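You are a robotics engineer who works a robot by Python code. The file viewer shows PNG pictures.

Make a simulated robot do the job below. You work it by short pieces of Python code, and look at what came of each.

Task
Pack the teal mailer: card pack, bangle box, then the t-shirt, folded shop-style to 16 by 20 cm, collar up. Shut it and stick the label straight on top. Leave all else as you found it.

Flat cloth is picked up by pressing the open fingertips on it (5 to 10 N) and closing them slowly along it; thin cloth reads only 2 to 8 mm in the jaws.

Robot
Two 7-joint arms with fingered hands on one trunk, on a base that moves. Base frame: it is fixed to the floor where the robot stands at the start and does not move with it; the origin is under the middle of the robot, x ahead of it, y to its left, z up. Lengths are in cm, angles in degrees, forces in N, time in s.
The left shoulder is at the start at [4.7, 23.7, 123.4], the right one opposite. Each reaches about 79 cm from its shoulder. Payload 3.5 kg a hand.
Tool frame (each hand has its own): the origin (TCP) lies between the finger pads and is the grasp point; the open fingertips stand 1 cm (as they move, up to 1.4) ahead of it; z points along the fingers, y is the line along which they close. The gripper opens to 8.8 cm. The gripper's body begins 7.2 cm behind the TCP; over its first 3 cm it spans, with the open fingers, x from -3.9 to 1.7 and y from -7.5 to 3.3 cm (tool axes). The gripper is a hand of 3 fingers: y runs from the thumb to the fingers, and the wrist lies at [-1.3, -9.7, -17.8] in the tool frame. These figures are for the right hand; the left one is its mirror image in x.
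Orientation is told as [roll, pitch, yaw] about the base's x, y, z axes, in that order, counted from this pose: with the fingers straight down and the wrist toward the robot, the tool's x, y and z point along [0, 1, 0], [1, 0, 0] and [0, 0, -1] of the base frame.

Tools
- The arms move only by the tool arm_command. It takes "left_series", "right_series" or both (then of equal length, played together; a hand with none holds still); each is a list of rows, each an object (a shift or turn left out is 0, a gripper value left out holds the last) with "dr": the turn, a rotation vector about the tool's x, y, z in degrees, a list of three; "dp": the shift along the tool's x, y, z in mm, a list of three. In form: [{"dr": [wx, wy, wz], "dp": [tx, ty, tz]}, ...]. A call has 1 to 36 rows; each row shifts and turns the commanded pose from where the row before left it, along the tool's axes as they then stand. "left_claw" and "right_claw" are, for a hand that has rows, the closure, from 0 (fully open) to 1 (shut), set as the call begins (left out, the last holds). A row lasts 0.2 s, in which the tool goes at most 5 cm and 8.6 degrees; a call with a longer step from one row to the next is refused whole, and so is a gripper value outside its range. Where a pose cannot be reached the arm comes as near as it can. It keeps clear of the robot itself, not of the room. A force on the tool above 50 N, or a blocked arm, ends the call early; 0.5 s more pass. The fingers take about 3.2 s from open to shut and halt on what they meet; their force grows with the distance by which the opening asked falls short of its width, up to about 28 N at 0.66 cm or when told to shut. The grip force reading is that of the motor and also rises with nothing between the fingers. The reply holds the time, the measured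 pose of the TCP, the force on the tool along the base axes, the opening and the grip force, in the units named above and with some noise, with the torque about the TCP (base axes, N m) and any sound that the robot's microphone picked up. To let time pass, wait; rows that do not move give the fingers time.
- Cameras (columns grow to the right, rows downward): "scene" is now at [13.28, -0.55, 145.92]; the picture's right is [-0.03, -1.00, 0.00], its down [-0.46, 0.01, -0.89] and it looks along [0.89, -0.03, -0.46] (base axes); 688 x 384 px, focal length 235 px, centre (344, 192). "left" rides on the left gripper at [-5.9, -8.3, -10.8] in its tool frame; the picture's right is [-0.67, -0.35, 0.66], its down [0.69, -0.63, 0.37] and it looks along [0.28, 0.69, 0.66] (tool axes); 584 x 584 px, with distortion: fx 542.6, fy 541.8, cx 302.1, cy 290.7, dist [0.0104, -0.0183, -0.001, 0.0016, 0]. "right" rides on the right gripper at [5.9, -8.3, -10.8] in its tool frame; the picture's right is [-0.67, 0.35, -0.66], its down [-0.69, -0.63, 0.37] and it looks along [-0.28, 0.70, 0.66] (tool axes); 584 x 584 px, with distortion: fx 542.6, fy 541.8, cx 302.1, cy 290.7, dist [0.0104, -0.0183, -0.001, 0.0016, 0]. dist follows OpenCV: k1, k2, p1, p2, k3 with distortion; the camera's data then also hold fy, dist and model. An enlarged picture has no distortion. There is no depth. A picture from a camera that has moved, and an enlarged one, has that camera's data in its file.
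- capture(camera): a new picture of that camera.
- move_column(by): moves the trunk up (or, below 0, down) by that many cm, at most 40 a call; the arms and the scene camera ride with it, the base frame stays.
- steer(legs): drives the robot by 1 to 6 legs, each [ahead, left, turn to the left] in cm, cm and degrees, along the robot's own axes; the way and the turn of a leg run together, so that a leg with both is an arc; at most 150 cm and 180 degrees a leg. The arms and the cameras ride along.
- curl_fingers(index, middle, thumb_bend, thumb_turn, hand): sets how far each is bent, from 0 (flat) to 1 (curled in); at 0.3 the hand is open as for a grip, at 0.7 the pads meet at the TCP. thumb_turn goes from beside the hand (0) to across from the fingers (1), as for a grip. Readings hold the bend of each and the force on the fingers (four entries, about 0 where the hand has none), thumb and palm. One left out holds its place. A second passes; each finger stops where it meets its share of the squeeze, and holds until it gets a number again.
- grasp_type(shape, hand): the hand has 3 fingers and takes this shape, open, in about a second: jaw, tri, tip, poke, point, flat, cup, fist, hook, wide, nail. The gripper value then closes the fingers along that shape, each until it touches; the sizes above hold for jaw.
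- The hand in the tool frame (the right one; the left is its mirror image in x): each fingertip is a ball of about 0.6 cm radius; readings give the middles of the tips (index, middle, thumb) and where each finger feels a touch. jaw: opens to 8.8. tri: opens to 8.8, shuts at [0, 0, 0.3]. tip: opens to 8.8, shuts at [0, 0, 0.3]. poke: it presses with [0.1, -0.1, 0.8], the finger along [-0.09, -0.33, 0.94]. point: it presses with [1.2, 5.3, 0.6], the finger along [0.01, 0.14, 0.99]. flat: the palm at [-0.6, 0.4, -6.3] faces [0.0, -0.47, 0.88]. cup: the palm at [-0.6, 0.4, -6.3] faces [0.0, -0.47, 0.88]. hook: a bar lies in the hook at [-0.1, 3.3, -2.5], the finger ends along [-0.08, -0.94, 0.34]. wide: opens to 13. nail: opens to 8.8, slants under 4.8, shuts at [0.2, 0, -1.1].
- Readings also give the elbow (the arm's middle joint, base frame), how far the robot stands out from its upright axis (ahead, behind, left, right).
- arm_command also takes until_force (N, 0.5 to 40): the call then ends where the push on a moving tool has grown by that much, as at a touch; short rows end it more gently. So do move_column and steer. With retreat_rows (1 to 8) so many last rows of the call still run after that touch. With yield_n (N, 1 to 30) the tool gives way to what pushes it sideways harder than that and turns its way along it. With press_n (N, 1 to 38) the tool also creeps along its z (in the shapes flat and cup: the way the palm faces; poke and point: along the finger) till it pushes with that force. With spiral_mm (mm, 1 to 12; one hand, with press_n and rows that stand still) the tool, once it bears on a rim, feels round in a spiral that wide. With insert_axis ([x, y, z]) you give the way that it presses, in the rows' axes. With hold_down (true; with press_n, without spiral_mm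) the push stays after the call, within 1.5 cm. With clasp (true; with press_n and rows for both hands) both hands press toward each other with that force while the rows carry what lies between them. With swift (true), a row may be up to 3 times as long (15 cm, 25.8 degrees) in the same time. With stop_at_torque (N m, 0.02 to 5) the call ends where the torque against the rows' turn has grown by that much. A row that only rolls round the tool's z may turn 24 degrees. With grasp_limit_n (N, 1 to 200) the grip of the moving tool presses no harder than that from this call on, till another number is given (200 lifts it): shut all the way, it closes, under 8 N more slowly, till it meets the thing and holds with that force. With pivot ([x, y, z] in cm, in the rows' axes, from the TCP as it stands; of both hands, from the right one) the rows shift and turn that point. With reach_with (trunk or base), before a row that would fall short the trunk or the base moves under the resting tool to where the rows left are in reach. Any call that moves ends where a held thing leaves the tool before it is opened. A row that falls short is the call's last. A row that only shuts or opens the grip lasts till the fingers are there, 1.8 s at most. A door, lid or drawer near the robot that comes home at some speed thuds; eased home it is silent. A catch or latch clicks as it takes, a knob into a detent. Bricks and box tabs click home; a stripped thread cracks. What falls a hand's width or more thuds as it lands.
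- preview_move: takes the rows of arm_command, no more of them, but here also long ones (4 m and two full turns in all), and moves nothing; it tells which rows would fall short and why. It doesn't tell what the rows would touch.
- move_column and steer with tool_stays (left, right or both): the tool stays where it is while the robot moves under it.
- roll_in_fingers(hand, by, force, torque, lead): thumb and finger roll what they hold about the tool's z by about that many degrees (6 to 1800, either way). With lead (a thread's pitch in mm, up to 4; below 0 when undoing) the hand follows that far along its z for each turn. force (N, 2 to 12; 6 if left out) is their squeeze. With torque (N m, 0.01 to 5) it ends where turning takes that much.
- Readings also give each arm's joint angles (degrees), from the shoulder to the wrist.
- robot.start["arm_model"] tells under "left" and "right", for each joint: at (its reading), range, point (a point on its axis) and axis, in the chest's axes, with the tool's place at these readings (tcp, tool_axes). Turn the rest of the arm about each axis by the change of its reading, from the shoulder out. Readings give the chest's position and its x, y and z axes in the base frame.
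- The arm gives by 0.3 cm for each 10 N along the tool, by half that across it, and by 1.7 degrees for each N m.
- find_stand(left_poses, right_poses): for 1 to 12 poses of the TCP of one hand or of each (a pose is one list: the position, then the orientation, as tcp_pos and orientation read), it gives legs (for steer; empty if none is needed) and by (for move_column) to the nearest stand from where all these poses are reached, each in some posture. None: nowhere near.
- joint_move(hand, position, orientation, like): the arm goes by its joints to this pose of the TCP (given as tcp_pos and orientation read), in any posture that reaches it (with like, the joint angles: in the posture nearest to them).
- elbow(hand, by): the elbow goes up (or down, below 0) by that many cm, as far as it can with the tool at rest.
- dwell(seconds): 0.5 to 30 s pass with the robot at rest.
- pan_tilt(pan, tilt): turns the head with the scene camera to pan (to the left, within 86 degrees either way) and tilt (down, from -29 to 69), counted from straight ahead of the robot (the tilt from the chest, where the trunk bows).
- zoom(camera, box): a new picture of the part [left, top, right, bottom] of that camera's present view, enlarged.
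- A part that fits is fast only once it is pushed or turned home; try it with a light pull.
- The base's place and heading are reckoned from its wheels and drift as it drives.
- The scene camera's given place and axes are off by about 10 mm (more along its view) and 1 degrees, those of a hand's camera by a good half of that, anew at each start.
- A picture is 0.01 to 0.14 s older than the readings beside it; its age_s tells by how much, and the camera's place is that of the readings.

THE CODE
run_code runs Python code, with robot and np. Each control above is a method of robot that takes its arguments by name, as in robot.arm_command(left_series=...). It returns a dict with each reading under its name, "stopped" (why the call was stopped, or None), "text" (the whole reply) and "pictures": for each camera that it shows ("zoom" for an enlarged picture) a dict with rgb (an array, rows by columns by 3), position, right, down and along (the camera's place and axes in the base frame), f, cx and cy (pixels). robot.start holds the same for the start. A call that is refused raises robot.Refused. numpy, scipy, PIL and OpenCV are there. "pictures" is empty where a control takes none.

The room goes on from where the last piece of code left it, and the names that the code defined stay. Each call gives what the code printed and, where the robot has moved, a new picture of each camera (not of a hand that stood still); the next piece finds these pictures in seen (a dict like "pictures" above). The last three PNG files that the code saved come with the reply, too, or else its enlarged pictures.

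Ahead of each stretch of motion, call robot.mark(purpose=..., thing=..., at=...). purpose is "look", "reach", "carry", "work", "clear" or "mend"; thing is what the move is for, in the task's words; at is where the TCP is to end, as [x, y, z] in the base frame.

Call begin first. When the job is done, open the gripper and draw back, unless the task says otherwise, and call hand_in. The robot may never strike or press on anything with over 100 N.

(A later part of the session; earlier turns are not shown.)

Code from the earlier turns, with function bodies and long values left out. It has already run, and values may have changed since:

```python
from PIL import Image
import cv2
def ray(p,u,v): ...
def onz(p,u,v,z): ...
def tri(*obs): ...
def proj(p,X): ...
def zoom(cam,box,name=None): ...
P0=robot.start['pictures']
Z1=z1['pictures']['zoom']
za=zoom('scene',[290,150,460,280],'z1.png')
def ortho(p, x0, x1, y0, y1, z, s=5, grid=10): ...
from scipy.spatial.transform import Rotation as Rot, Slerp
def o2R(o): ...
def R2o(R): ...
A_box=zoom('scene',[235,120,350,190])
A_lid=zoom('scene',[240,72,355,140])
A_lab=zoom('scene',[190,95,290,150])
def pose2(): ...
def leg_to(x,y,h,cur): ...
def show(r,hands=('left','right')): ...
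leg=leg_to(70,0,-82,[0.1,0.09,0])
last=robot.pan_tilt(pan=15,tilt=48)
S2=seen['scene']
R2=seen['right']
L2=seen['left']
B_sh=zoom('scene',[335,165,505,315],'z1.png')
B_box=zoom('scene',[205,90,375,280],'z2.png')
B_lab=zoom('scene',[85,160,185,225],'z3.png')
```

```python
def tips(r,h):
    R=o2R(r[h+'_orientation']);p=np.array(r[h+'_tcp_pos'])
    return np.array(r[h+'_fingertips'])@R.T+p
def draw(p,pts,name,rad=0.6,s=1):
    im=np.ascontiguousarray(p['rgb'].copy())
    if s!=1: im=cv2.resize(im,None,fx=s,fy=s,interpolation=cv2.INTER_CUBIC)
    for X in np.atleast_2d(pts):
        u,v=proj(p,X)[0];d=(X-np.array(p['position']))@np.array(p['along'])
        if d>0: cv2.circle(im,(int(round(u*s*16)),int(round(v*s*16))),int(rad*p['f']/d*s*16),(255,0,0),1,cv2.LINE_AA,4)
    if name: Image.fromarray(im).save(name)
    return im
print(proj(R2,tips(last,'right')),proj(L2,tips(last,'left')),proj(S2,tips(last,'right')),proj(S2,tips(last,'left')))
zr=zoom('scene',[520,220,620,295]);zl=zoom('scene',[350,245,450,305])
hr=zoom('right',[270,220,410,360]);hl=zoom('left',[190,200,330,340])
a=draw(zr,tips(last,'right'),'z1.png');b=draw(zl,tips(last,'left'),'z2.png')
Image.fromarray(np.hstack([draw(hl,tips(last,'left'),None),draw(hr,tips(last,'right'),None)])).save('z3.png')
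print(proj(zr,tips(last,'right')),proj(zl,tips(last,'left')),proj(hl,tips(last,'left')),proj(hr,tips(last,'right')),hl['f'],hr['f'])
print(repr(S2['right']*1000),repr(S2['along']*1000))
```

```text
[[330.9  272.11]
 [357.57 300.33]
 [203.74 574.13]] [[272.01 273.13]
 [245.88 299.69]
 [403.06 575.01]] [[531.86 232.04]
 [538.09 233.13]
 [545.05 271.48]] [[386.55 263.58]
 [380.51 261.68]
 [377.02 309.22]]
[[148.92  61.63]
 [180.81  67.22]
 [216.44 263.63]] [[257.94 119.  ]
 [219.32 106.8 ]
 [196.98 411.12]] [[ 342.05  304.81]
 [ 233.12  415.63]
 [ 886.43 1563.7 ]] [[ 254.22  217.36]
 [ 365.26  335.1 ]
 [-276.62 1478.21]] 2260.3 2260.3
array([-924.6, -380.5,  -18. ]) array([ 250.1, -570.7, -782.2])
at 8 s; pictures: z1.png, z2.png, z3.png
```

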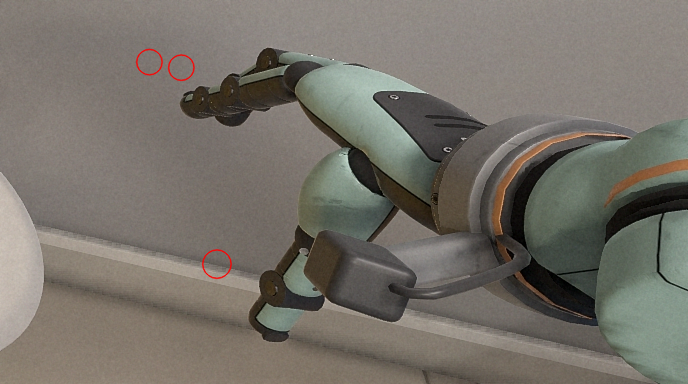

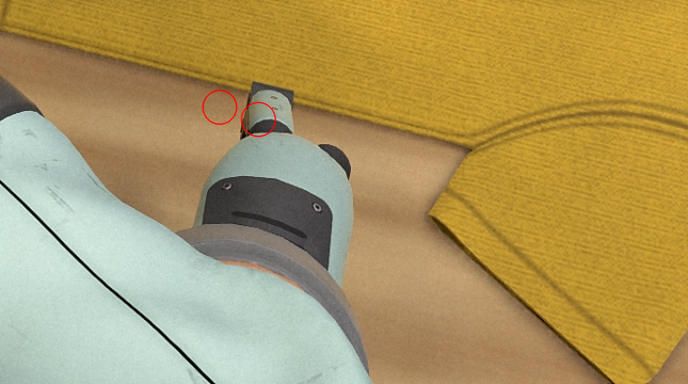

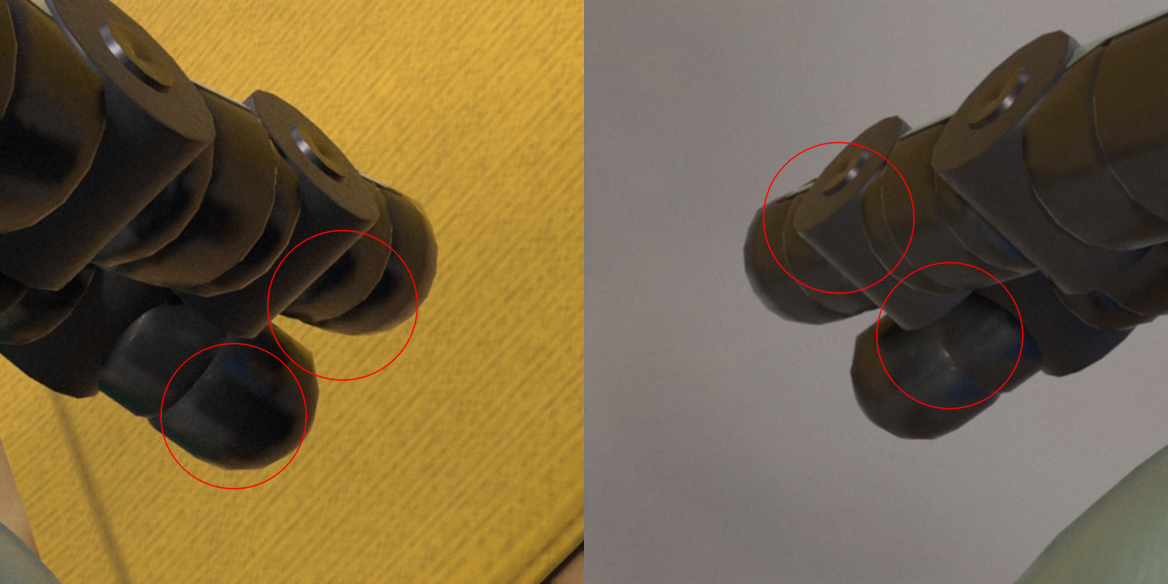

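```python
from scipy.optimize import least_squares
def camR(p): return np.array([p['right'],p['down'],p['along']],float).T
def corr(p,off,drift=None):
    R=camR(p);q=dict(p)
    pos=np.array(p['position'],float)+R@off[:3]
    R=R@Rot.from_rotvec(np.radians(off[3:6])).as_matrix()
    if drift is not None:
        c=np.array([70,0,0.]);Rz=Rot.from_euler('z',drift[2],degrees=True).as_matrix()
        pos=Rz@(pos-c)+c+np.array([drift[0],drift[1],0]);R=Rz@R
    q['position']=pos;q['right'],q['down'],q['along']=R.T
    return q
OBS=[] # (pic, cam, stand, point name or xyz, u, v, sigma px)
def ob(p,cam,st,nm,u,v,s=1.5): OBS.append((p,cam,st,nm,u,v,s))
FLAT={} # name -> height above table
tr,tl=tips(last,'right'),tips(last,'left')
ob(zr,'scene',1,tr[0],193,104,4);ob(zr,'scene',1,tr[1],228,113,5);ob(zr,'scene',1,tr[2],268,324,8)
ob(hl,'left',1,tl[0],362,260,5);ob(hl,'left',1,tl[1],245,396,5)
ob(hr,'right',1,tr[0],235,250,5);ob(hr,'right',1,tr[1],340,366,5)
R0p=P0['right']
for nm,h,l in [
 ('hem_near',0.2,[(za,'scene',0,132,104),(B_sh,'scene',1,144,212),(R0p,'right',0,385,133)]),
 ('hem_far',0.2,[(za,'scene',0,268,35),(B_sh,'scene',1,197,31)]),
 ('sl_near_a',0.2,[(za,'scene',0,204,191),(B_sh,'scene',1,328,291),(R0p,'right',0,317,251),(L2,'left',1,522,212),(zl,'scene',1,429,214)]),
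 ('sl_near_b',0.2,[(za,'scene',0,213,249),(B_sh,'scene',1,408,362),(R0p,'right',0,230,288)]),
 ('sl_far_a',0.2,[(za,'scene',0,382,80),(B_sh,'scene',1,349,37),(L2,'left',1,278,13)]),
 ('sl_far_b',0.2,[(za,'scene',0,440,92),(B_sh,'scene',1,408,25)]),
 ('tab_far',0,[(za,'scene',0,533,119),(B_sh,'scene',1,500,15),(R2,'right',1,313,70)]),
 ('tab_near',0,[(za,'scene',0,256,349),(R0p,'right',0,45,436),(S2,'scene',1,501,344)]),
 ('col_far',0.2,[(R2,'right',1,158,167),(B_sh,'scene',1,491,144)]),
 ('col_near',0.2,[(R2,'right',1,59,260),(B_sh,'scene',1,499,217),(R0p,'right',0,399,567)]),
 ('pit_near',0.2,[(L2,'left',1,505,158),(B_sh,'scene',1,344,264),(zl,'scene',1,470,151)]),
 ('box_FR0',0,[(A_box,'scene',0,237,367),(R0p,'right',0,331,31)]),
 ('box_BR0',0,[(A_box,'scene',0,472,259),(R0p,'right',0,465,173)]),
 ('box_FL0',0,[(A_box,'scene',0,93,231)]),
 ('box_FR1',None,[(A_box,'scene',0,226,298),(Z1,'scene',0,243,296)]),
 ('lid_TL',None,[(A_lid,'scene',0,250,112),(B_box,'scene',1,231,64)]),
 ('lid_TR',None,[(A_lid,'scene',0,420,193),(B_box,'scene',1,401,91)]),
 ('flapL',None,[(A_lid,'scene',0,217,126),(B_box,'scene',1,201,75)]),
 ('flapR',None,[(A_lid,'scene',0,471,253),(B_box,'scene',1,449,114)]),
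 ('hingeR',None,[(A_box,'scene',0,468,192),(B_box,'scene',1,424,213),(R0p,'right',0,511,140)]),
 ('hingeL',None,[(A_box,'scene',0,310,88),(B_box,'scene',1,277,183)]),
 ('lab1',None,[(A_lab,'scene',0,169,185),(B_lab,'scene',1,181,280)]),
 ('lab2',None,[(A_lab,'scene',0,246,200),(B_lab,'scene',1,338,252)]),
 ('lab3',None,[(A_lab,'scene',0,331,146),(B_lab,'scene',1,396,99)]),
 ('lab4',None,[(A_lab,'scene',0,257,134),(B_lab,'scene',1,253,116)]),
 ('blk1',0.2,[(A_lab,'scene',0,314,267),(B_lab,'scene',1,482,273)]),
 ('blk2',0.2,[(A_lab,'scene',0,388,218),(B_lab,'scene',1,521,146)]),
 ('cardBR',None,[(A_box,'scene',0,646,169),(B_box,'scene',1,461,147)]),
 ]:
    if nm=='box_FR1': continue
    if h is not None: FLAT[nm]=h
    for p,c,s,u,v in l: ob(p,c,s,nm,u,v,2)
CAL={'scene':np.zeros(6),'left':np.zeros(6),'right':np.zeros(6)};DR={0:np.zeros(3)};PT={};H=75.
HPRI=(75,5)
def ba(ref=1,verbose=True):
    global H
    names=sorted({o[3] for o in OBS if isinstance(o[3],str)})
    sts=sorted({o[2] for o in OBS}-{ref})
    for n in names:
        if n not in PT:
            l=[(o[0],o[4],o[5]) for o in OBS if isinstance(o[3],str) and o[3]==n]
            PT[n]=onz(*l[0],H+FLAT[n]) if n in FLAT else tri(*l)[0]
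    cams=['scene','left','right']
    x0=np.concatenate([CAL[c] for c in cams]+[DR.get(s,np.zeros(3)) for s in sts]+[[H]]+[PT[n] for n in names])
    def un(x):
        cal={c:x[6*i:6*i+6] for i,c in enumerate(cams)};k=18
        dr={s:x[k+3*i:k+3*i+3] for i,s in enumerate(sts)};k+=3*len(sts)
        return cal,dr,x[k],{n:x[k+1+3*i:k+4+3*i] for i,n in enumerate(names)}
    def res(x):
        cal,dr,Hh,pt=un(x);r=[];cache={}
        for p,c,s,nm,u,v,sg in OBS:
            key=(id(p),isinstance(nm,str))
            if key not in cache: cache[key]=corr(p,cal[c],dr.get(s) if isinstance(nm,str) else None)
            X=pt[nm] if isinstance(nm,str) else nm
            r+=list((proj(cache[key],X)[0]-[u,v])/sg)
        r+=list(cal['scene']/[1,1,1.5,1,1,1])+list(cal['left']/0.6)+list(cal['right']/0.6)
        for s in sts: r+=list(dr[s]/[1,1,0.8])
        r+=[(pt[n][2]-Hh-FLAT[n])/0.08 for n in names if n in FLAT]+[(Hh-HPRI[0])/HPRI[1]]
        return np.array(r)
    s=least_squares(res,x0,loss='soft_l1',max_nfev=40)
    cal,dr,H,pt=un(s.x);CAL.update(cal);DR.clear();DR.update(dr);PT.update(pt)
    r=res(s.x)
    sd=np.sqrt(np.diag(np.linalg.inv(s.jac.T@s.jac)))
    print('H',H,'+-',sd[18+3*len(sts)],CAL,DR,'rms',np.sqrt(np.mean(r**2)))
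    for i,o in enumerate(OBS):
        if np.abs(r[2*i:2*i+2]).max()>1.5: print('  res',o[1],o[2],o[3],r[2*i:2*i+2]*o[6])
    if verbose:
        for n in names: print(n,PT[n])
ba()
def C(p,cam,st=None): return corr(p,CAL[cam],DR.get(st))
```

```text
H 75.75952414888997 +- 0.4610134454732022 {'scene': array([-0.62, -1.04,  0.64,  0.52, -0.6 , -0.35]), 'left': array([-0.22,  0.27,  1.26,  0.07, -0.  ,  0.41]), 'right': array([ 0.11, -0.29, -0.51, -0.08,  0.11,  0.33])} {0: array([-0.41, -0.09, -1.32])} rms 0.5017900556077851
  res left 1 [ 74.11 -32.54  89.93] [ 0.14 -8.  ]
  res right 0 box_FR0 [-0.87 -3.1 ]
  res right 0 hingeR [3.69 1.4 ]
  res scene 0 lab4 [ 3.63 -0.96]
blk1 [154.59 -29.52  75.96]
blk2 [160.88 -37.87  75.96]
box_BR0 [ 98.02 -52.08  75.77]
box_FL0 [120.8  -24.9   75.76]
box_FR0 [ 94.94 -28.26  75.75]
cardBR [100.34 -73.57  77.14]
col_far [ 51.36 -64.78  75.95]
col_near [ 49.87 -54.86  75.95]
flapL [128.03 -47.84 103.58]
flapR [ 93.13 -52.68 103.67]
hem_far [ 92.6  -69.25  75.96]
hem_near [ 88.4  -39.72  75.96]
hingeL [124.27 -49.12  82.14]
hingeR [ 97.71 -51.75  83.02]
lab1 [160.56 -21.04  83.2 ]
lab2 [154.39 -25.6   83.16]
lab3 [161.16 -34.73  83.43]
lab4 [168.94 -30.69  82.74]
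lid_TL [122.39 -48.78 106.17]
lid_TR [ 98.97 -51.84 106.32]
pit_near [ 65.37 -42.33  75.97]
sl_far_a [ 71.64 -76.69  75.96]
sl_far_b [ 64.02 -82.33  75.96]
sl_near_a [ 66.45 -38.85  75.97]
sl_near_b [ 57.58 -34.73  75.98]
tab_far [ 51.6  -89.7   75.75]
tab_near [ 43.72 -31.28  75.74]
at 8 s; pictures: none, as the robot has not moved
```

```python
WY=-82.4;WO=np.array([43.72,-31.28,0.])
RW=Rot.from_euler('z',WY,degrees=True).as_matrix()
def toW(X): return (np.array(X,float)-WO)@RW
def fromW(X): return np.array(X,float)@RW.T+WO
for n in PT: print(n,toW(PT[n]))
Ab=C(A_box,'scene',0)
print('card top',[toW(onz(Ab,u,v,77.1)) for u,v in [(542,111),(646,169),(563,209)]])
print('card bottom',[toW(onz(Ab,u,v,H)) for u,v in [(646,179),(563,218)]])
for zz in (77.0,77.3,77.6): print(zz,toW(onz(Ab,563,209,zz)))
for zz in (78,79,80,81): print('bangle',zz,toW(onz(Ab,183,113,zz)),toW(onz(Ab,174,132,zz)))
for zz in (82.5,83,83.5): print('rim',zz,toW(onz(Ab,226,298,zz)),toW(onz(Ab,75,168,zz)),toW(onz(Ab,471,193,zz)))
AM=robot.start['arm_model']
def fk(h,q,full=False):
    m=AM[h];R=np.eye(3);t=np.zeros(3);pts=[];axs=[]
    for i in range(7):
        a=np.array(m['axis'][i]);p=np.array(m['point'][i])
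        pts.append(R@p+t);axs.append(R@a)
        Ri=Rot.from_rotvec(a/np.linalg.norm(a)*np.radians(q[i]-m['at'][i])).as_matrix()
        t=t+R@(p-Ri@p);R=R@Ri
    P=R@np.array(m['tcp'])+t;Rt=R@np.array(m['tool_axes']).T
    return (P,Rt,np.array(pts),np.array(axs)) if full else (P,Rt)
def chest(r): return np.array(r['chest position']),np.array(r['chest axes']).T
cp,cR=chest(last)
for h in('left','right'):
    P,Rt,pts,axs=fk(h,last[h+'_joint angles'],True);print(h,cp+cR@P,last[h+'_tcp_pos'],R2o(cR@Rt));print(toW(cp+pts@cR.T))
    print(np.linalg.norm(pts[3]-pts[1]),np.linalg.norm(pts[5]-pts[3]),(pts[5]-P)@Rt,(pts[6]-P)@Rt,axs[6]@Rt)
```

```text
blk1 [ 12.92 110.13  75.96]
blk2 [ 22.03 115.26  75.96]
box_BR0 [27.8  51.07 75.77]
box_FL0 [ 3.87 77.25 75.76]
box_FR0 [ 3.78 51.17 75.75]
cardBR [49.41 50.53 77.14]
col_far [34.21  3.14 75.95]
col_near [24.19  2.98 75.95]
flapL [ 27.56  81.38 103.58]
flapR [ 27.75  46.14 103.67]
hem_far [44.1  43.43 75.96]
hem_near [14.28 43.17 75.96]
hingeL [28.34 77.48 82.14]
hingeR [27.43 50.81 83.02]
lab1 [  5.31 117.17  83.2 ]
lab2 [  9.01 110.45  83.16]
lab3 [ 18.95 115.95  83.43]
lab4 [ 15.97 124.2   82.74]
lid_TL [ 27.75  75.66 106.17]
lid_TR [ 27.69  52.04 106.32]
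pit_near [13.82 20.   75.97]
sl_far_a [48.7  21.67 75.96]
sl_far_b [53.29 13.37 75.96]
sl_near_a [10.51 21.53 75.97]
sl_near_b [ 5.25 13.28 75.98]
tab_far [58.94  0.09 75.75]
tab_near [ 0.    0.   75.74]
card top [array([49.22, 66.32, 77.1 ]), array([49.49, 50.59, 77.1 ]), array([38.3 , 50.37, 77.1 ])]
card bottom [array([49.75, 50.77, 75.76]), array([38.64, 50.75, 75.76])]
77.0 [38.41 50.49 77.  ]
77.3 [38.1  50.14 77.3 ]
77.6 [37.79 49.78 77.6 ]
bangle 78 [19.47 88.19 78.  ] [16.87 85.25 78.  ]
bangle 79 [18.71 86.42 79.  ] [16.15 83.52 79.  ]
bangle 80 [17.95 84.64 80.  ] [15.43 81.79 80.  ]
bangle 81 [17.19 82.87 81.  ] [14.71 80.06 81.  ]
rim 82.5 [ 3.98 51.33 82.5 ] [ 3.82 77.2  82.5 ] [28.21 51.22 82.5 ]
rim 83 [ 3.7  50.68 83.  ] [ 3.54 76.34 83.  ] [27.73 50.57 83.  ]
rim 83.5 [ 3.42 50.03 83.5 ] [ 3.26 75.47 83.5 ] [27.25 49.92 83.5 ]
left [ 72.65 -27.46  90.36] [72.53, -27.67, 90.22] [  0.19  -0.   -82.46]
[[-24.93  46.98 122.58]
 [-23.12  53.4  123.43]
 [-15.52  55.16 118.87]
 [  2.34  56.5  107.4 ]
 [ -0.15  47.28 106.5 ]
 [ -9.65  30.4  108.14]
 [ -6.34  30.41 103.75]]
30.24675360800082 28.73138721458196 [  1.27  -9.69 -17.78] [  1.27  -6.38 -13.39] [ 0.  -0.6 -0.8]
right [ 41.36 -48.05  91.15] [41.31, -48.23, 90.86] [ -0.1   -0.04 -82.46]
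[[-25.01  12.37 122.57]
 [-24.46   5.66 122.62]
 [-23.09  -2.73 119.56]
 [-17.19 -21.63 111.77]
 [ -8.48 -17.99 110.05]
 [  6.61  -5.78 108.92]
 [  9.92  -5.79 104.54]]
30.25132394094074 28.737006892602558 [ -1.26  -9.69 -17.78] [ -1.27  -6.38 -13.39] [0.  0.6 0.8]
at 8 s; pictures: none, as the robot has not moved
```

```python
robot.mark(purpose='reach',thing='the card pack',at=last['right_tcp_pos'])
last=robot.move_column(by=-18,tool_stays='both');show(last);print(last['stands out'],last['chest axes'])
print(toW(last['chest position']))
```

```text
t 9.8 stopped None base [69.55, 0.14, -82.6] chest [69.63, -2.3, 111.88] trunk [-19.6, 25.8]
left [72.51, -27.65, 90.3] [0.2, 0.0, -82.5] F [0.1, 0.4, 0.2] w 8.77 g 0.0 ff [0.1, 0.0, 0.1, 0.0, 0.0, 0.1] q [92.3, 19.0, -81.3, 141.0, 158.4, 164.4, -120.7] el [95.4, -35.1, 108.7]
right [41.34, -48.22, 90.95] [0.1, 0.1, -82.5] F [-2.4, -0.3, 0.0] w 8.77 g 0.1 ff [0.0, 0.0, 0.0, 0.1, 0.0, 0.0] q [18.1, 89.9, -12.0, 130.3, 77.8, -73.0, 74.3] el [17.8, -19.1, 110.9]
[51.0, 26.0, 30.0, 60.0] [[0.1281, -0.9758, -0.1769], [0.9915, 0.1299, 0.0015], [0.0215, -0.1756, 0.9842]]
[-25.3   29.52 111.88]
at 10 s; pictures: scene
```

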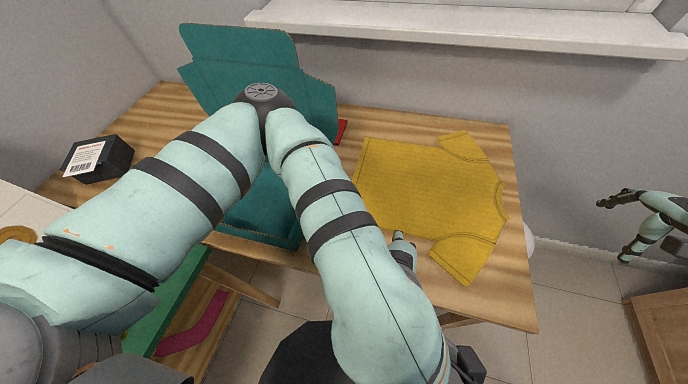

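```python
print(last['text'][:400])
def RWo(roll=0,pitch=0,yaw=0):  # tool rotation in table frame; tilt first, then yaw
    return o2R([roll,pitch,yaw])
def cur(h,r=None):
    r=r or last
    return toW(r[h+'_tcp_pos']),RW.T@o2R(r[h+'_orientation'])
def baseW(r=None):
    x,y,h=(r or last)['robot x, y, heading'];p=toW([x,y,0]);return np.array([p[0],p[1],h-WY])
def dense(start,wps,rnd=3.0):
    ps=[np.array(start[0],float)];Rs=[start[1]]
    for w in wps:
        p,R=w if isinstance(w,tuple) else (w,None)
        ps.append(np.array(p,float));Rs.append(Rs[-1] if R is None else R)
    ps=np.array(ps);rr=Rot.from_matrix(np.array(Rs))
    L=[max(np.linalg.norm(ps[i+1]-ps[i]),np.degrees((rr[i].inv()*rr[i+1]).magnitude())*0.55,1e-3) for i in range(len(ps)-1)]
    s=np.r_[0,np.cumsum(L)];N=600;t=np.linspace(0,s[-1],N)
    P=np.stack([np.interp(t,s,ps[:,k]) for k in range(3)],1);Q=Slerp(s,rr)(np.clip(t,0,s[-1]))
    if rnd>0 and len(ps)>2:
        k=int(min(rnd/s[-1]*N,N//3));P2=P.copy()
        for i in range(N):
            w=min(k,i,N-1-i);P2[i]=P[i-w:i+w+1].mean(0)
        P=P2
    return t,P,Q
def sample(D,n,ease=True):
    t,P,Q=D
    if ease and n>=4:
        v=np.minimum(1,np.minimum((np.arange(n)+0.8)/2.3,(n-np.arange(n)-0.4)/2.6))
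    else: v=np.ones(n)
    f=np.r_[0,np.cumsum(v)]/v.sum();i=f*(len(t)-1)
    Pn=np.stack([np.interp(i,np.arange(len(t)),P[:,k]) for k in range(3)],1)
    Qn=Slerp(np.arange(len(t)),Q)(np.clip(i,0,len(t)-1)).as_matrix()
    return Pn,Qn
def rows_of(P,Q):
    return [dict(dp=[float(x) for x in 10*Q[i].T@(P[i+1]-P[i])],dr=[float(x) for x in np.degrees(Rot.from_matrix(Q[i].T@Q[i+1]).as_rotvec())]) for i in range(len(P)-1)]
def plan(left=None,right=None,v=3.5,rnd=3.0,n=None,ease=True):
    Ds={h:dense(cur(h),w,rnd) for h,w in(('left',left),('right',right)) if w is not None}
    n=n or max(1,int(np.ceil(max(D[0][-1] for D in Ds.values())/v)))
    while True:
        S={h:sample(D,n,ease) for h,D in Ds.items()};rw={h:rows_of(*S[h]) for h in S}
        if all(np.linalg.norm(r['dp'])<=min(48,v*10.5) and np.linalg.norm(r['dr'])<=8.3 for h in rw for r in rw[h]): return rw,S
        n+=1
def run(rw,still=0,quiet=False,**kw):
    global last
    rw={h:list(r)+[dict(dp=[0,0,0],dr=[0,0,0])]*still for h,r in rw.items()}
    n=len(next(iter(rw.values())))
    for i in range(0,n,36):
        last=robot.arm_command(**{h+'_series':r[i:i+36] for h,r in rw.items()},**kw)
        if last['stopped']: break
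    if not quiet: st(list(rw))
    return last
def go(left=None,right=None,v=3.5,rnd=3.0,n=None,ease=True,still=0,quiet=False,**kw):
    rw,S=plan(left,right,v,rnd,n,ease);return run(rw,still,quiet,**kw)
def pv(left=None,right=None,v=3.5,rnd=3.0):
    rw,S=plan(left,right,v,rnd)
    if len(next(iter(rw.values())))>36: rw,S=plan(left,right,4.8,rnd)
    r=robot.preview_move(**{h+'_series':x[:36] for h,x in rw.items()});print('preview',len(next(iter(rw.values()))),r['text']);return r
def st(hands=('left','right')):
    r=last;print('t',r['time'],'stopped',r['stopped'],'base',baseW(),'chest',toW(r['chest position']))
    ex=[l for l in r['text'].split('\n') if l.split(':')[0] not in robot.start]
    if ex: print('  !',ex)
    for h in hands:
        p,R=cur(h);print(' ',h,p,R2o(R),'F',np.array(r[h+'_wrist_force'])@RW,'w',r[h+'_width'],'g',r[h+'_gripper_force'],'ff',r[h+'_finger forces'],'\n     q',r[h+'_joint angles'],'el',toW(r[h+'_elbow']))
def mark(purpose,thing,pW): robot.mark(purpose=purpose,thing=thing,at=[float(round(x,1)) for x in fromW(pW)])
def chestW(b=None,r=None):
    cp,cR=chest(r or last);cp=toW(cp);cR=RW.T@cR
    if b is not None:
        b0=baseW(r);Rz=Rot.from_euler('z',b[2]-b0[2],degrees=True).as_matrix()
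        cp=Rz@(cp-[b0[0],b0[1],0])+[b[0],b[1],0];cR=Rz@cR
    return cp,cR
def ik(h,p,R,q0,ch,it=60):
    cp,cR=ch;pt=cR.T@(np.array(p)-cp);Rt=cR.T@R;q=np.array(q0,float);rg=np.array(AM[h]['range'])
    for k in range(it):
        P,Rr,pts,axs=fk(h,q,True)
        e=np.r_[pt-P,20*Rot.from_matrix(Rt@Rr.T).as_rotvec()]
        if np.linalg.norm(e)<0.03: break
        J=np.vstack([np.cross(axs,P-pts).T,20*axs.T])
        w=np.ones(7);dq=J.T@np.linalg.solve(J@J.T+4*np.eye(6),e)
        lim=((q<=rg[:,0]+1)&(dq<0))|((q>=rg[:,1]-1)&(dq>0))
        if lim.any():
            J=J*(~lim);dq=J.T@np.linalg.solve(J@J.T+4*np.eye(6),e)
        dq=np.degrees(dq);dq*=min(1,12/np.abs(dq).max());q=np.clip(q+dq,rg[:,0],rg[:,1])
    return q,np.linalg.norm(e),cp+pts@cR.T
def simpath(h,wps,b=None,q0=None,ch=None,verbose=True):
    ch=ch or chestW(b);q=np.array(q0 if q0 is not None else last[h+'_joint angles'])
    P,Rr=fk(h,q);start=(ch[0]+ch[1]@P,ch[1]@Rr)
    for w in wps:
        Pn,Qn=sample(dense(start,[w]),12,False);em=0
        for p,R in zip(Pn,Qn): q,e,pts=ik(h,p,R,q,ch);em=max(em,e)
        start=(Pn[-1],Qn[-1])
        if verbose: print(h,Pn[-1],'err %.2f'%em,'q',q.round(0),'sh',pts[1].round(0),'el',pts[3].round(0),'wr',pts[5].round(0))
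    return q
Rc=RWo(15,0,15);print(Rc)
simpath('right',[([44,40,86],Rc),([43.9,53.5,82],Rc),([43.9,53.5,76],Rc),([44,38,90],Rc),([16,40,92],RWo(15,0,15)),([16,60,90],Rc),([16,60,77],Rc)],b=[-23,30,35])
simpath('left',[([5,60,95],RWo(0,0,35)),([12,86,92],RWo(0,0,35)),([12,86,78],RWo(0,0,35)),([18,70,90],RWo(0,0,0)),([18,70,79],RWo(0,0,0))],b=[-23,30,35])
S0c=C(P0['scene'],'scene',0);b=onz(S0c,310,215,77);print('lamp',toW(b),[ (z,proj(S0c,[b[0],b[1],z])) for z in (90,95,100)])
```

```text
time: 9.8
left_tcp_pos: [72.51, -27.65, 90.3]
left_orientation: [0.2, 0.0, -82.5]
left_wrist_force: [0.1, 0.4, 0.2]
left_wrist_torque: [0.07, -0.03, 0.26]
left_width: 8.77
left_gripper_force: 0.0
left_shape: jaw
left_bend: [0.3, 0.3, 0.3, 0.97]
left_finger forces: [0.1, 0.0, 0.1, 0.0, 0.0, 0.1]
left_fingertips: [[-0.46, 4.91, 0.21], [0.93, 5.04, 0.28], [0.0, -5.0, 0.15]]
left_joint angles: [92.3, 
[[-0.25  0.97 -0.07]
 [ 0.93  0.26  0.25]
 [ 0.26  0.   -0.97]]
right [44. 40. 86.] err 0.00 q [ 45.  57. -28.  96.  65. -79.  84.] sh [ -3.  15. 112.] el [23.  6. 99.] wr [ 36.  32. 103.]
right [43.9 53.5 82. ] err 0.00 q [ 59.  36. -38.  72.  52. -75.  84.] sh [ -3.  15. 112.] el [23. 20. 97.] wr [36. 45. 99.]
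right [43.9 53.5 76. ] err 0.01 q [ 57.  32. -40.  64.  46. -65.  81.] sh [ -3.  15. 112.] el [22. 20. 96.] wr [36. 45. 93.]
right [44. 38. 90.] err 0.01 q [ 45.  63. -26. 100.  72. -83.  85.] sh [ -3.  15. 112.] el [ 24.   4. 102.] wr [ 36.  30. 107.]
right [16. 40. 92.] err 2.45 q [  45.   41.  -34.  144.  106. -164.  166.] sh [ -3.  15. 112.] el [21. 13. 94.] wr [ 10.  34. 109.]
right [16. 60. 90.] err 2.45 q [  60.   16.  -46.  109.   67. -140.  143.] sh [ -3.  15. 112.] el [18. 28. 94.] wr [  8.  52. 107.]
right [16. 60. 77.] err 0.03 q [  54.   20.  -61.   99.   44. -109.  135.] sh [ -3.  15. 112.] el [17. 25. 92.] wr [ 8. 52. 94.]
left [ 5. 60. 95.] err 0.01 q [  70.   44.  -51.  139.  164.  150. -153.] sh [-30.  54. 112.] el [-16.  80. 104.] wr [ -4.  55. 113.]
left [12. 86. 92.] err 5.18 q [  49.   40.  -22.  104.  164.  110. -171.] sh [-30.  54. 112.] el [-22.  78.  95.] wr [  4.  76. 107.]
left [12. 86. 78.] err 5.18 q [  38.   29.  -19.   91.  164.   88. -171.] sh [-31.  54. 111.] el [-24.  73.  89.] wr [ 4. 77. 95.]
left [18. 70. 90.] err 8.50 q [  53.   33.  -41.  113.  164.  103. -171.] sh [-30.  54. 112.] el [-18.  75.  94.] wr [  5.  62. 104.]
left [18. 70. 79.] err 8.50 q [  43.   27.  -42.  102.  164.   85. -171.] sh [-30.  54. 112.] el [-21.  72.  89.] wr [ 6. 63. 94.]
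lamp [-35.19  85.3   77.  ] [(90, array([[308.43, 193.94]])), (95, array([[307.78, 185.28]])), (100, array([[307.1, 176.3]]))]
at 10 s; pictures: none, as the robot has not moved
```

```python
ch=chestW([-23,30,35])
qL0=np.array(last['left_joint angles'])
for tgt,Rt in [([5,80,98],RWo(0,0,35)),([0,75,100],RWo(0,-20,35))]:
  for seed in ([40,50,-30,100,60,-70,66],[40,30,-30,100,40,-70,66]):
    q,e,pts=ik('left',tgt,Rt,seed,ch,200);print(tgt,q.round(0),e,pts[3].round(0),pts[5].round(0))
  for f in np.linspace(0,1,9):
    P,Rr,pts,axs=fk('left',qL0+(q-qL0)*f,True);print('   ',(ch[0]+ch[1]@P).round(0),(ch[0]+ch[1]@pts[3]).round(0),(ch[0]+ch[1]@pts[5]).round(0))
simpath('left',[([12,86,92],RWo(0,0,35)),([12,86,78],RWo(0,0,35)),([18,70,90],RWo(0,0,0)),([18,70,79],RWo(0,0,0))],b=[-23,30,35],q0=q)
```

```text
[5, 80, 98] [  56.   67.  -28.  120.   90. -107.   88.] 0.0028318115506559102 [-30.  84. 106.] [ -4.  75. 116.]
[5, 80, 98] [  50.   56.  -16.  120.   91. -123.   88.] 0.005456060883425692 [-27.  82. 101.] [ -4.  75. 116.]
    [ 0. 46. 90.] [ -4.  69. 109.] [ -9.  41. 108.]
    [ 12.  42. 100.] [ -6.  72. 107.] [ -6.  43. 110.]
    [ 16.  41. 113.] [ -8.  74. 105.] [ -3.  46. 111.]
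    [ 14.  41. 123.] [-11.  76. 104.] [ -1.  50. 113.]
    [  9.  40. 124.] [-14.  78. 103.] [  0.  55. 113.]
    [  8.  42. 118.] [-17.  79. 102.] [  1.  60. 114.]
    [  9.  49. 108.] [-20.  80. 101.] [  0.  65. 115.]
    [ 10.  62. 100.] [-24.  81. 101.] [ -1.  71. 115.]
    [ 5. 80. 98.] [-27.  82. 101.] [ -4.  75. 116.]
[0, 75, 100] [  35.   39.   -0.  144.   78. -136.   87.] 1.1037534542934109 [-28.  76.  91.] [-12.  68. 114.]
[0, 75, 100] [  35.   39.   -0.  144.   78. -136.   87.] 1.1725329973768917 [-28.  76.  91.] [-12.  68. 114.]
    [ 0. 46. 90.] [ -4.  69. 109.] [ -9.  41. 108.]
    [ 10.  39. 102.] [ -6.  71. 106.] [ -7.  43. 111.]
    [ 12.  37. 117.] [ -8.  72. 103.] [ -6.  45. 112.]
    [  5.  38. 127.] [-10.  74. 100.] [ -6.  49. 114.]
    [ -2.  38. 128.] [-13.  75.  98.] [ -6.  53. 115.]
    [ -3.  38. 120.] [-17.  76.  96.] [ -6.  57. 115.]
    [  2.  43. 111.] [-20.  76.  94.] [ -8.  61. 115.]
    [  6.  57. 103.] [-24.  76.  92.] [ -9.  65. 114.]
    [  1.  76. 100.] [-28.  76.  91.] [-12.  68. 114.]
left [12. 86. 92.] err 0.01 q [  49.   33.   -6.   96.   65. -114.   59.] sh [-30.  54. 112.] el [-20.  76.  94.] wr [  3.  81. 110.]
left [12. 86. 78.] err 0.03 q [ 39.  30. -13.  87.  47. -86.  47.] sh [-31.  54. 112.] el [-24.  73.  90.] wr [ 3. 81. 96.]
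left [18. 70. 90.] err 0.03 q [  52.   25.  -19.   99.   73. -107.   42.] sh [-30.  54. 112.] el [-16.  73.  93.] wr [  8.  71. 108.]
left [18. 70. 79.] err 0.02 q [ 43.  21. -23.  92.  59. -88.  27.] sh [-30.  54. 112.] el [-19.  70.  89.] wr [ 8. 71. 97.]
at 10 s; pictures: none, as the robot has not moved
```

```python
def drive(X,Y,hd,**kw):
    global last
    p=fromW([X,Y,0]);leg=leg_to(p[0],p[1],hd+WY,last['robot x, y, heading'])
    last=robot.steer(legs=[leg],**kw);return last
def jmove(h,p,R,like):
    global last
    last=robot.joint_move(hand=h,position=[float(x) for x in fromW(p)],orientation=[float(x) for x in R2o(RW@R)],like=[float(x) for x in like]);return last
mark('reach','the card pack',[30.5,21,91])
drive(-23,36,22);st()
ch=chestW();tgt=[10,82,93];Rt=RWo(0,0,30)
q,e,pts=ik('left',tgt,Rt,[62,67,-38,120,90,-100,88],ch,200);print(q.round(0),e,pts[3].round(0),pts[5].round(0))
qL0=np.array(last['left_joint angles'])
for f in np.linspace(0,1,9):
    P,Rr,pts,axs=fk('left',qL0+(q-qL0)*f,True);print('   ',(ch[0]+ch[1]@P).round(0),(ch[0]+ch[1]@pts[3]).round(0),(ch[0]+ch[1]@pts[5]).round(0))
print(last['stands out'])
```

```text
t 11.9 stopped None base [-23.1   36.15  21.9 ] chest [-20.53  36.75 111.88]
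  left [ 3.3  45.9  90.22] [ 0.3  0.1 22.1] F [-1.06 -0.36  0.5 ] w 8.77 g 0.0 ff [0.0, 0.0, 0.0, 0.0, 0.1, 0.1] 
     q [92.2, 19.0, -81.4, 141.0, 158.4, 164.3, -120.7] el [  4.7   69.87 108.6 ]
  right [31.03 20.88 90.87] [ 0.1  0.1 22. ] F [ 0.48 -0.17 -0.9 ] w 8.77 g 0.1 ff [0.0, 0.0, 0.0, 0.0, 0.1, 0.0] 
     q [18.0, 89.8, -12.1, 130.2, 77.7, -72.9, 74.2] el [  8.69  -9.15 110.9 ]
[ 44.  82. -32. 128.  81. -91.  93.] 0.007403244922384758 [-25.  91. 110.] [  1.  78. 111.]
    [ 3. 46. 90.] [  5.  70. 109.] [ -6.  43. 108.]
    [14. 43. 98.] [  3.  74. 107.] [ -3.  46. 109.]
    [ 19.  43. 109.] [ -0.  79. 106.] [  0.  50. 109.]
    [ 18.  44. 117.] [ -4.  82. 105.] [  2.  55. 109.]
    [ 14.  45. 118.] [ -8.  85. 104.] [  4.  59. 109.]
    [ 12.  46. 113.] [-12.  88. 105.] [  4.  65. 109.]
    [ 12.  52. 103.] [-17.  90. 106.] [  4.  70. 109.]
    [12. 65. 95.] [-21.  91. 107.] [  3.  74. 110.]
    [10. 82. 93.] [-25.  91. 110.] [  1.  78. 111.]
[51.0, 25.0, 30.0, 60.0]
at 12 s; pictures: scene, right, left
```

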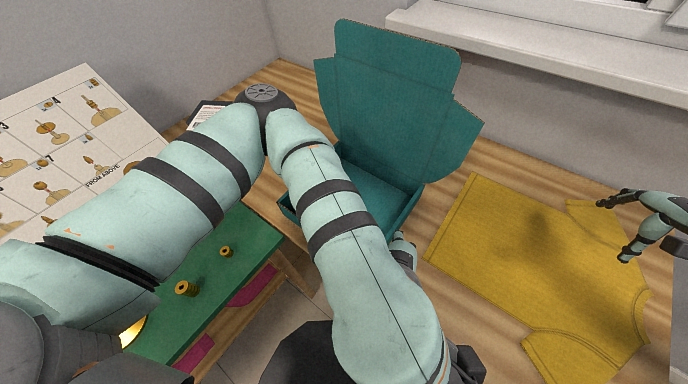

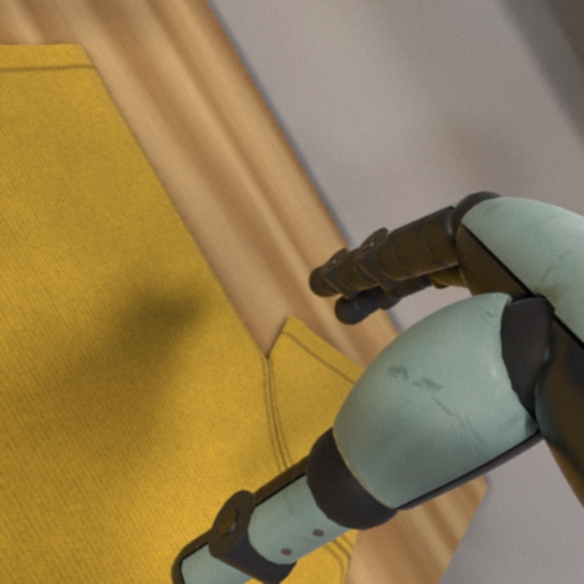

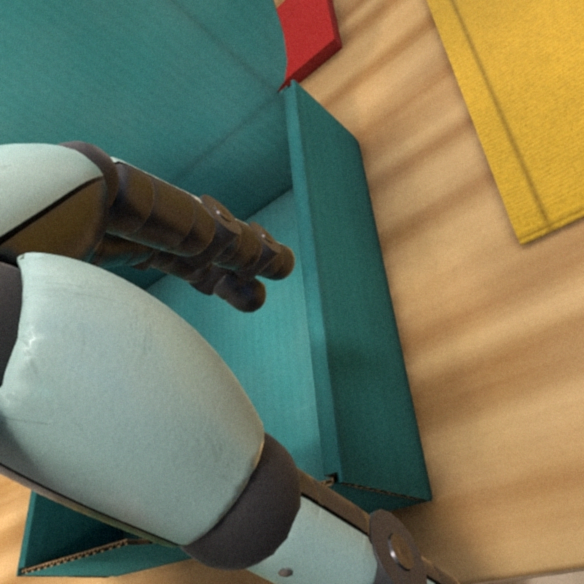

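```python
S3,R3,L3=seen['scene'],seen['right'],seen['left'];r3=last
S3z=zoom('scene',[415,165,655,384]);S3h=zoom('scene',[580,175,688,275]);tr3=tips(last,'right')
mark('reach','the bangle box',tgt)
jmove('left',tgt,Rt,q);st()
draw(C(S3h,'scene'),tr3,'z1.png');Image.fromarray(S3z['rgb']).save('z2.png')
```

```text
t 17.0 stopped None base [-23.11  36.14  21.9 ] chest [-20.6   36.89 111.86]
  left [ 9.95 81.94 92.98] [-0.2  0.3 29.8] F [1.14 0.96 0.  ] w 8.81 g 0.2 ff [0.0, 0.1, 0.0, 0.1, 0.0, 0.1] 
     q [44.8, 83.5, -32.3, 128.4, 81.3, -89.9, 92.7] el [-24.94  91.18 110.1 ]
  right [31.   20.96 90.88] [ 0.   0.1 22. ] F [ 0.88 -1.73 -0.6 ] w 8.77 g 0.1 ff [0.0, 0.0, 0.0, 0.0, 0.0, 0.1] 
     q [18.0, 89.8, -12.1, 130.1, 77.7, -72.9, 74.1] el [  8.69  -9.15 110.9 ]
at 17 s; pictures: scene, left, z1.png, z2.png
```

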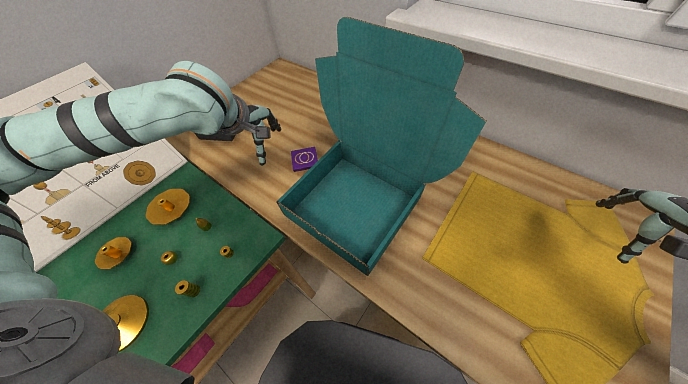

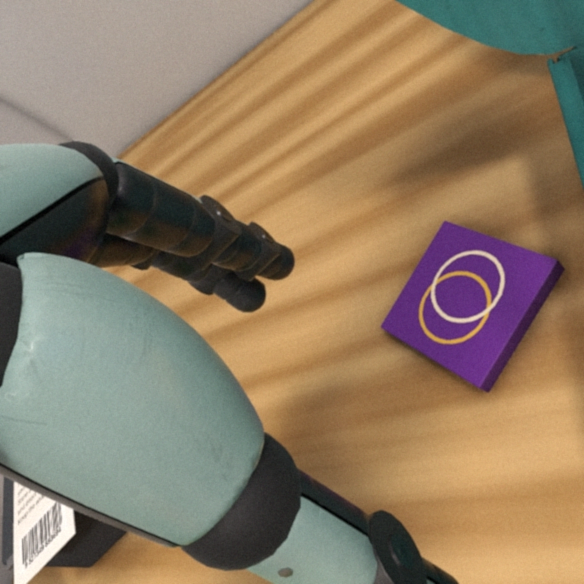

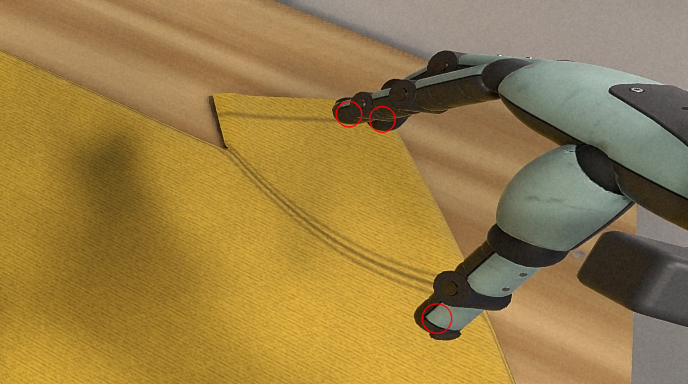

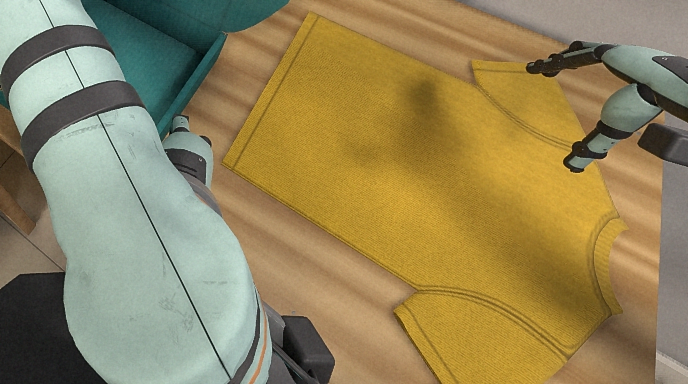

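```python
S4,L4=seen['scene'],seen['left'];r4=last;tl4=tips(last,'left')
D_box=zoom('scene',[265,130,440,280],'z1.png')
D_lid=zoom('scene',[300,10,500,200],'z2.png')
D_ban=zoom('scene',[235,100,345,180]);draw(C(D_ban,'scene'),tl4,'z3.png')
print(proj(C(D_ban,'scene'),tl4))
```

```text
[[286.19 145.21]
 [259.71 143.01]
 [210.91 302.96]]
at 17 s; pictures: z1.png, z2.png, z3.png
```

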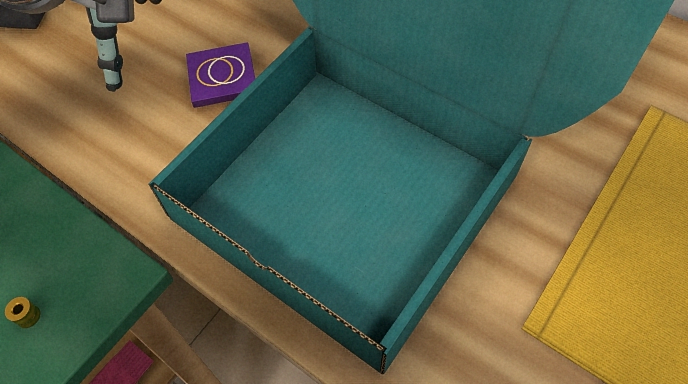

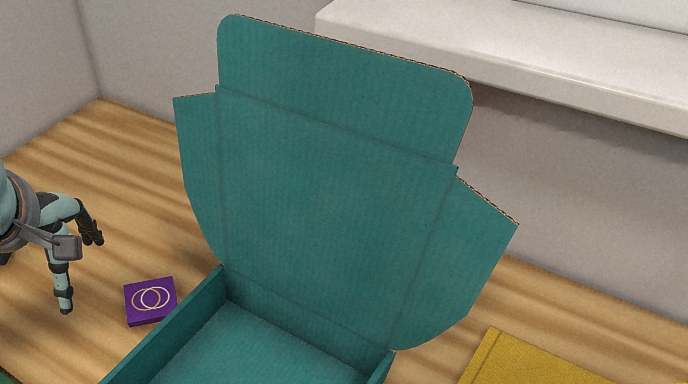

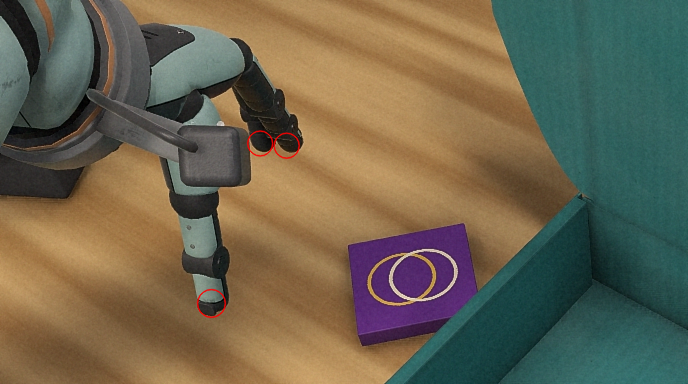

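```python
OBS[:]=[o for o in OBS if o[3] is not None and not (isinstance(o[3],str) and o[3] in('hingeL','hingeR'))]
ob(S3h,'scene',2,tr3[0],345,111,3);ob(S3h,'scene',2,tr3[1],383,119,3);ob(S3h,'scene',2,tr3[2],431,320,5)
ob(D_ban,'scene',2,tl4[0],290,141,3);ob(D_ban,'scene',2,tl4[1],261,141,3);ob(D_ban,'scene',2,tl4[2],211,302,3)
FLAT.update(pit_far=0.2,ban_b1=0,in_BL=0.3)
for nm,l in [
 ('hem_near',[(S3z,'scene',2,222,165),(D_box,'scene',2,523,327),(L3,'left',2,521,244)]),
 ('hem_far',[(S3z,'scene',2,309,11),(D_box,'scene',2,651,106),(R3,'right',2,85,45)]),
 ('sl_far_a',[(S3h,'scene',2,213,94),(R3,'right',2,288,317)]),
 ('pit_far',[(S3h,'scene',2,228,148),(R3,'right',2,267,357)]),
 ('sl_near_a',[(S3z,'scene',2,395,310)]),('pit_near',[(S3z,'scene',2,418,290)]),
 ('col_far',[(S3z,'scene',2,628,229)]),('col_near',[(S3z,'scene',2,623,312)]),
 ('tab_far',[(R3,'right',2,487,483)]),
 ('box_FR0',[(D_box,'scene',2,384,375),(L3,'left',2,431,499)]),
 ('box_BR0',[(L3,'left',2,360,146)]),
 ('box_FR1',[(D_box,'scene',2,385,349),(L3,'left',2,338,477),(A_box,'scene',0,226,298)]),
 ('box_FL1',[(D_box,'scene',2,150,184),(A_box,'scene',0,75,168)]),
 ('box_BR1',[(D_box,'scene',2,532,138),(A_box,'scene',0,471,193),(L3,'left',2,294,80)]),
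 ('box_BL1',[(D_ban,'scene',2,579,196),(L4,'left',2,548,62)]),
 ('in_BL',[(D_ban,'scene',2,593,279),(A_box,'scene',0,315,152)]),
 ('lid_TL',[(D_lid,'scene',2,216,85)]),('lid_TR',[(D_lid,'scene',2,458,166)]),
 ('flapL',[(D_lid,'scene',2,173,97)]),('flapR',[(D_lid,'scene',2,519,224)]),
 ('ban1',[(D_ban,'scene',2,348,245),(L4,'left',2,381,326)]),
 ('ban2',[(D_ban,'scene',2,464,224),(L4,'left',2,445,221),(A_box,'scene',0,183,113)]),
 ('ban4',[(D_ban,'scene',2,358,335),(L4,'left',2,480,387)]),
 ('ban_b1',[(D_ban,'scene',2,363,347),(L4,'left',2,489,392)]),
 ('card_FR',[(A_box,'scene',0,563,209),(L3,'left',2,336,37)]),
 ]:
    for p,c,s,u,v in l: ob(p,c,s,nm,u,v,2)
FLAT['card_FR0']=0
ob(A_box,'scene',0,'card_FR0',563,218,2);ob(L3,'left',2,'card_FR0',342,47,2)
ba(ref=2,verbose=False)
for n in sorted(PT): print(n,toW(PT[n]))
print(toW(onz(C(L4,'left'),556,259,PT['ban1'][2])))
Db=C(D_box,'scene');Dl=C(D_lid,'scene')
def onX(p,u,v,X):
    o,d=ray(p,u,v);o=toW(o);d=d@RW;return o+d*(X-o[0])/d[0]
print('lid pts',[onX(Dl,u,v,toW(PT['lid_TL'])[0]) for u,v in [(235,15),(455,72),(219,30),(473,97),(185,185),(218,258),(468,315),(400,350),(457,179),(216,94),(450,175),(224,95)]])
```

```text
H 76.14830739552465 +- 0.1816085007458784 {'scene': array([-0.79, -0.83,  0.65,  0.65, -0.49, -0.43]), 'left': array([-0.31,  0.34,  1.61,  0.42,  0.22,  0.21]), 'right': array([ 0.05, -0.24, -0.88,  0.09,  0.25,  0.09])} {0: array([-0.13, -0.04, -1.02]), 1: array([-0.02, -0.04,  0.33])} rms 2.0521812715814995
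  res left 1 [ 72.72 -32.6   90.  ] [0.71 8.66]
  res scene 1 tab_near [2.71 3.03]
  res scene 0 lab4 [ 3.24 -0.92]
  res right 2 sl_far_a [ 3.44 -0.55]
  res right 2 tab_far [0.65 3.14]
  res scene 2 ban2 [-3.16  0.2 ]
  res scene 0 ban2 [66.63 -0.66]
ban1 [19.52 90.11 77.34]
ban2 [24.72 85.06 77.76]
ban4 [14.63 84.49 77.38]
ban_b1 [14.69 84.54 76.15]
blk1 [ 12.26 109.71  76.36]
blk2 [ 21.29 114.88  76.35]
box_BL1 [27.08 76.98 82.93]
box_BR0 [27.18 51.16 76.15]
box_BR1 [27.59 51.15 82.97]
box_FL0 [ 3.45 77.04 76.15]
box_FL1 [ 3.18 76.67 83.04]
box_FR0 [ 3.37 50.99 76.16]
box_FR1 [ 3.51 51.21 82.88]
cardBR [48.96 50.86 77.54]
card_FR [37.91 50.65 77.48]
card_FR0 [38.3  50.99 76.16]
col_far [33.99  3.58 76.34]
col_near [24.1   3.37 76.31]
flapL [ 26.97  81.37 103.89]
flapR [ 27.45  46.48 103.87]
hem_far [43.74 43.66 76.35]
hem_near [13.86 43.38 76.35]
hingeL [28.34 77.48 82.14]
hingeR [27.43 50.81 83.02]
in_BL [26.74 76.17 76.44]
lab1 [  4.57 116.31  83.73]
lab2 [  8.29 109.77  83.65]
lab3 [ 18.08 115.23  83.96]
lab4 [ 15.04 123.21  83.35]
lid_TL [ 27.16  75.64 106.49]
lid_TR [ 27.31  52.27 106.6 ]
pit_far [44.21 20.49 76.36]
pit_near [13.73 20.29 76.36]
sl_far_a [48.01 22.01 76.35]
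sl_far_b [53.07 13.91 76.35]
sl_near_a [10.42 21.78 76.37]
sl_near_b [ 5.17 13.5  76.36]
tab_far [58.99  0.86 76.12]
tab_near [ 0.01  0.17 76.13]
[20.31 79.77 77.34]
lid pts [array([ 27.16,  73.04, 112.78]), array([ 27.16,  54.69, 112.97]), array([ 27.16,  74.81, 111.35]), array([ 27.16,  53.02, 111.8 ]), array([27.16, 81.67, 93.43]), array([27.16, 77.44, 83.7 ]), array([27.16, 46.39, 93.42]), array([27.16, 50.81, 83.99]), array([ 27.16,  51.99, 105.91]), array([ 27.16,  75.66, 105.84]), array([ 27.16,  52.59, 106.03]), array([ 27.16,  74.69, 106.02])]
at 17 s; pictures: none, as the robot has not moved
```

```python
OBS[:]=[(o[:3]+('ban1',)+o[4:]) if (isinstance(o[3],str) and o[3]=='ban2' and o[2]==0) else o for o in OBS]
ba(ref=2,verbose=False)
for n in ['ban1','ban2','ban4','cardBR','card_FR','flapR','box_BR1','box_FR1','box_FL1']: print(n,toW(PT[n]))
Rc=RWo(16,0,18)
pv(right=[([43,36,86],Rc),([43.4,46,82],Rc),([43.4,54.3,81],Rc),([43.4,54.3,76.3],Rc)])
simpath('right',[([43,36,86],Rc),([43.4,46,82],Rc),([43.4,54.3,81],Rc),([43.4,54.3,76.3],Rc)])
pv(right=[([43.4,54.3,76.3],Rc),([43,34,82],Rc),([19,34,85],Rc),([18.5,60,85],Rc),([18.5,60,77],Rc)],v=4.8)
```

```text
H 76.22445257897273 +- 0.17701442645819032 {'scene': array([-0.74, -0.83,  0.64,  0.64, -0.52, -0.43]), 'left': array([-0.29,  0.34,  1.59,  0.42,  0.15,  0.2 ]), 'right': array([ 0.05, -0.23, -0.93,  0.13,  0.21,  0.11])} {0: array([-0.14, -0.1 , -0.9 ]), 1: array([-0.11, -0.06,  0.44])} rms 0.5261994066268744
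  res left 1 [ 72.72 -32.6   90.  ] [0.75 8.79]
  res scene 0 lab4 [ 3.45 -0.94]
  res right 2 sl_far_a [ 3.32 -0.77]
ban1 [19.61 90.21 77.2 ]
ban2 [25.3  85.45 77.02]
ban4 [14.65 84.52 77.32]
cardBR [48.82 50.89 77.62]
card_FR [37.76 50.62 77.59]
flapR [ 27.37  46.46 103.93]
box_BR1 [27.51 51.12 83.05]
box_FR1 [ 3.5  51.18 82.92]
box_FL1 [ 3.13 76.65 83.07]
preview 14 every row is in reach
right fingertips at the last pose, as now bent (base frame): [[105.9, -71.2, 76.4], [104.7, -71.8, 76.0], [101.1, -62.5, 76.4]]
right [43. 36. 86.] err 0.00 q [ 48.  53. -30.  93.  71. -74.  66.] sh [ -7.  17. 112.] el [18.  5. 99.] wr [ 36.  27. 103.]
right [43.4 46.  82. ] err 0.02 q [ 56.  37. -37.  79.  60. -71.  69.] sh [ -7.  17. 112.] el [19. 14. 97.] wr [36. 37. 99.]
right [43.4 54.3 81. ] err 0.02 q [ 64.  25. -40.  63.  54. -67.  69.] sh [ -7.  17. 112.] el [19. 22. 97.] wr [36. 45. 98.]
right [43.4 54.3 76.3] err 0.02 q [ 63.  22. -42.  56.  50. -59.  65.] sh [ -7.  17. 112.] el [19. 23. 96.] wr [36. 45. 93.]
preview 27 every row is in reach
right fingertips at the last pose, as now bent (base frame): [[108.2, -45.7, 77.1], [107.0, -46.4, 76.6], [103.4, -37.0, 77.1]]
at 17 s; pictures: scene
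```

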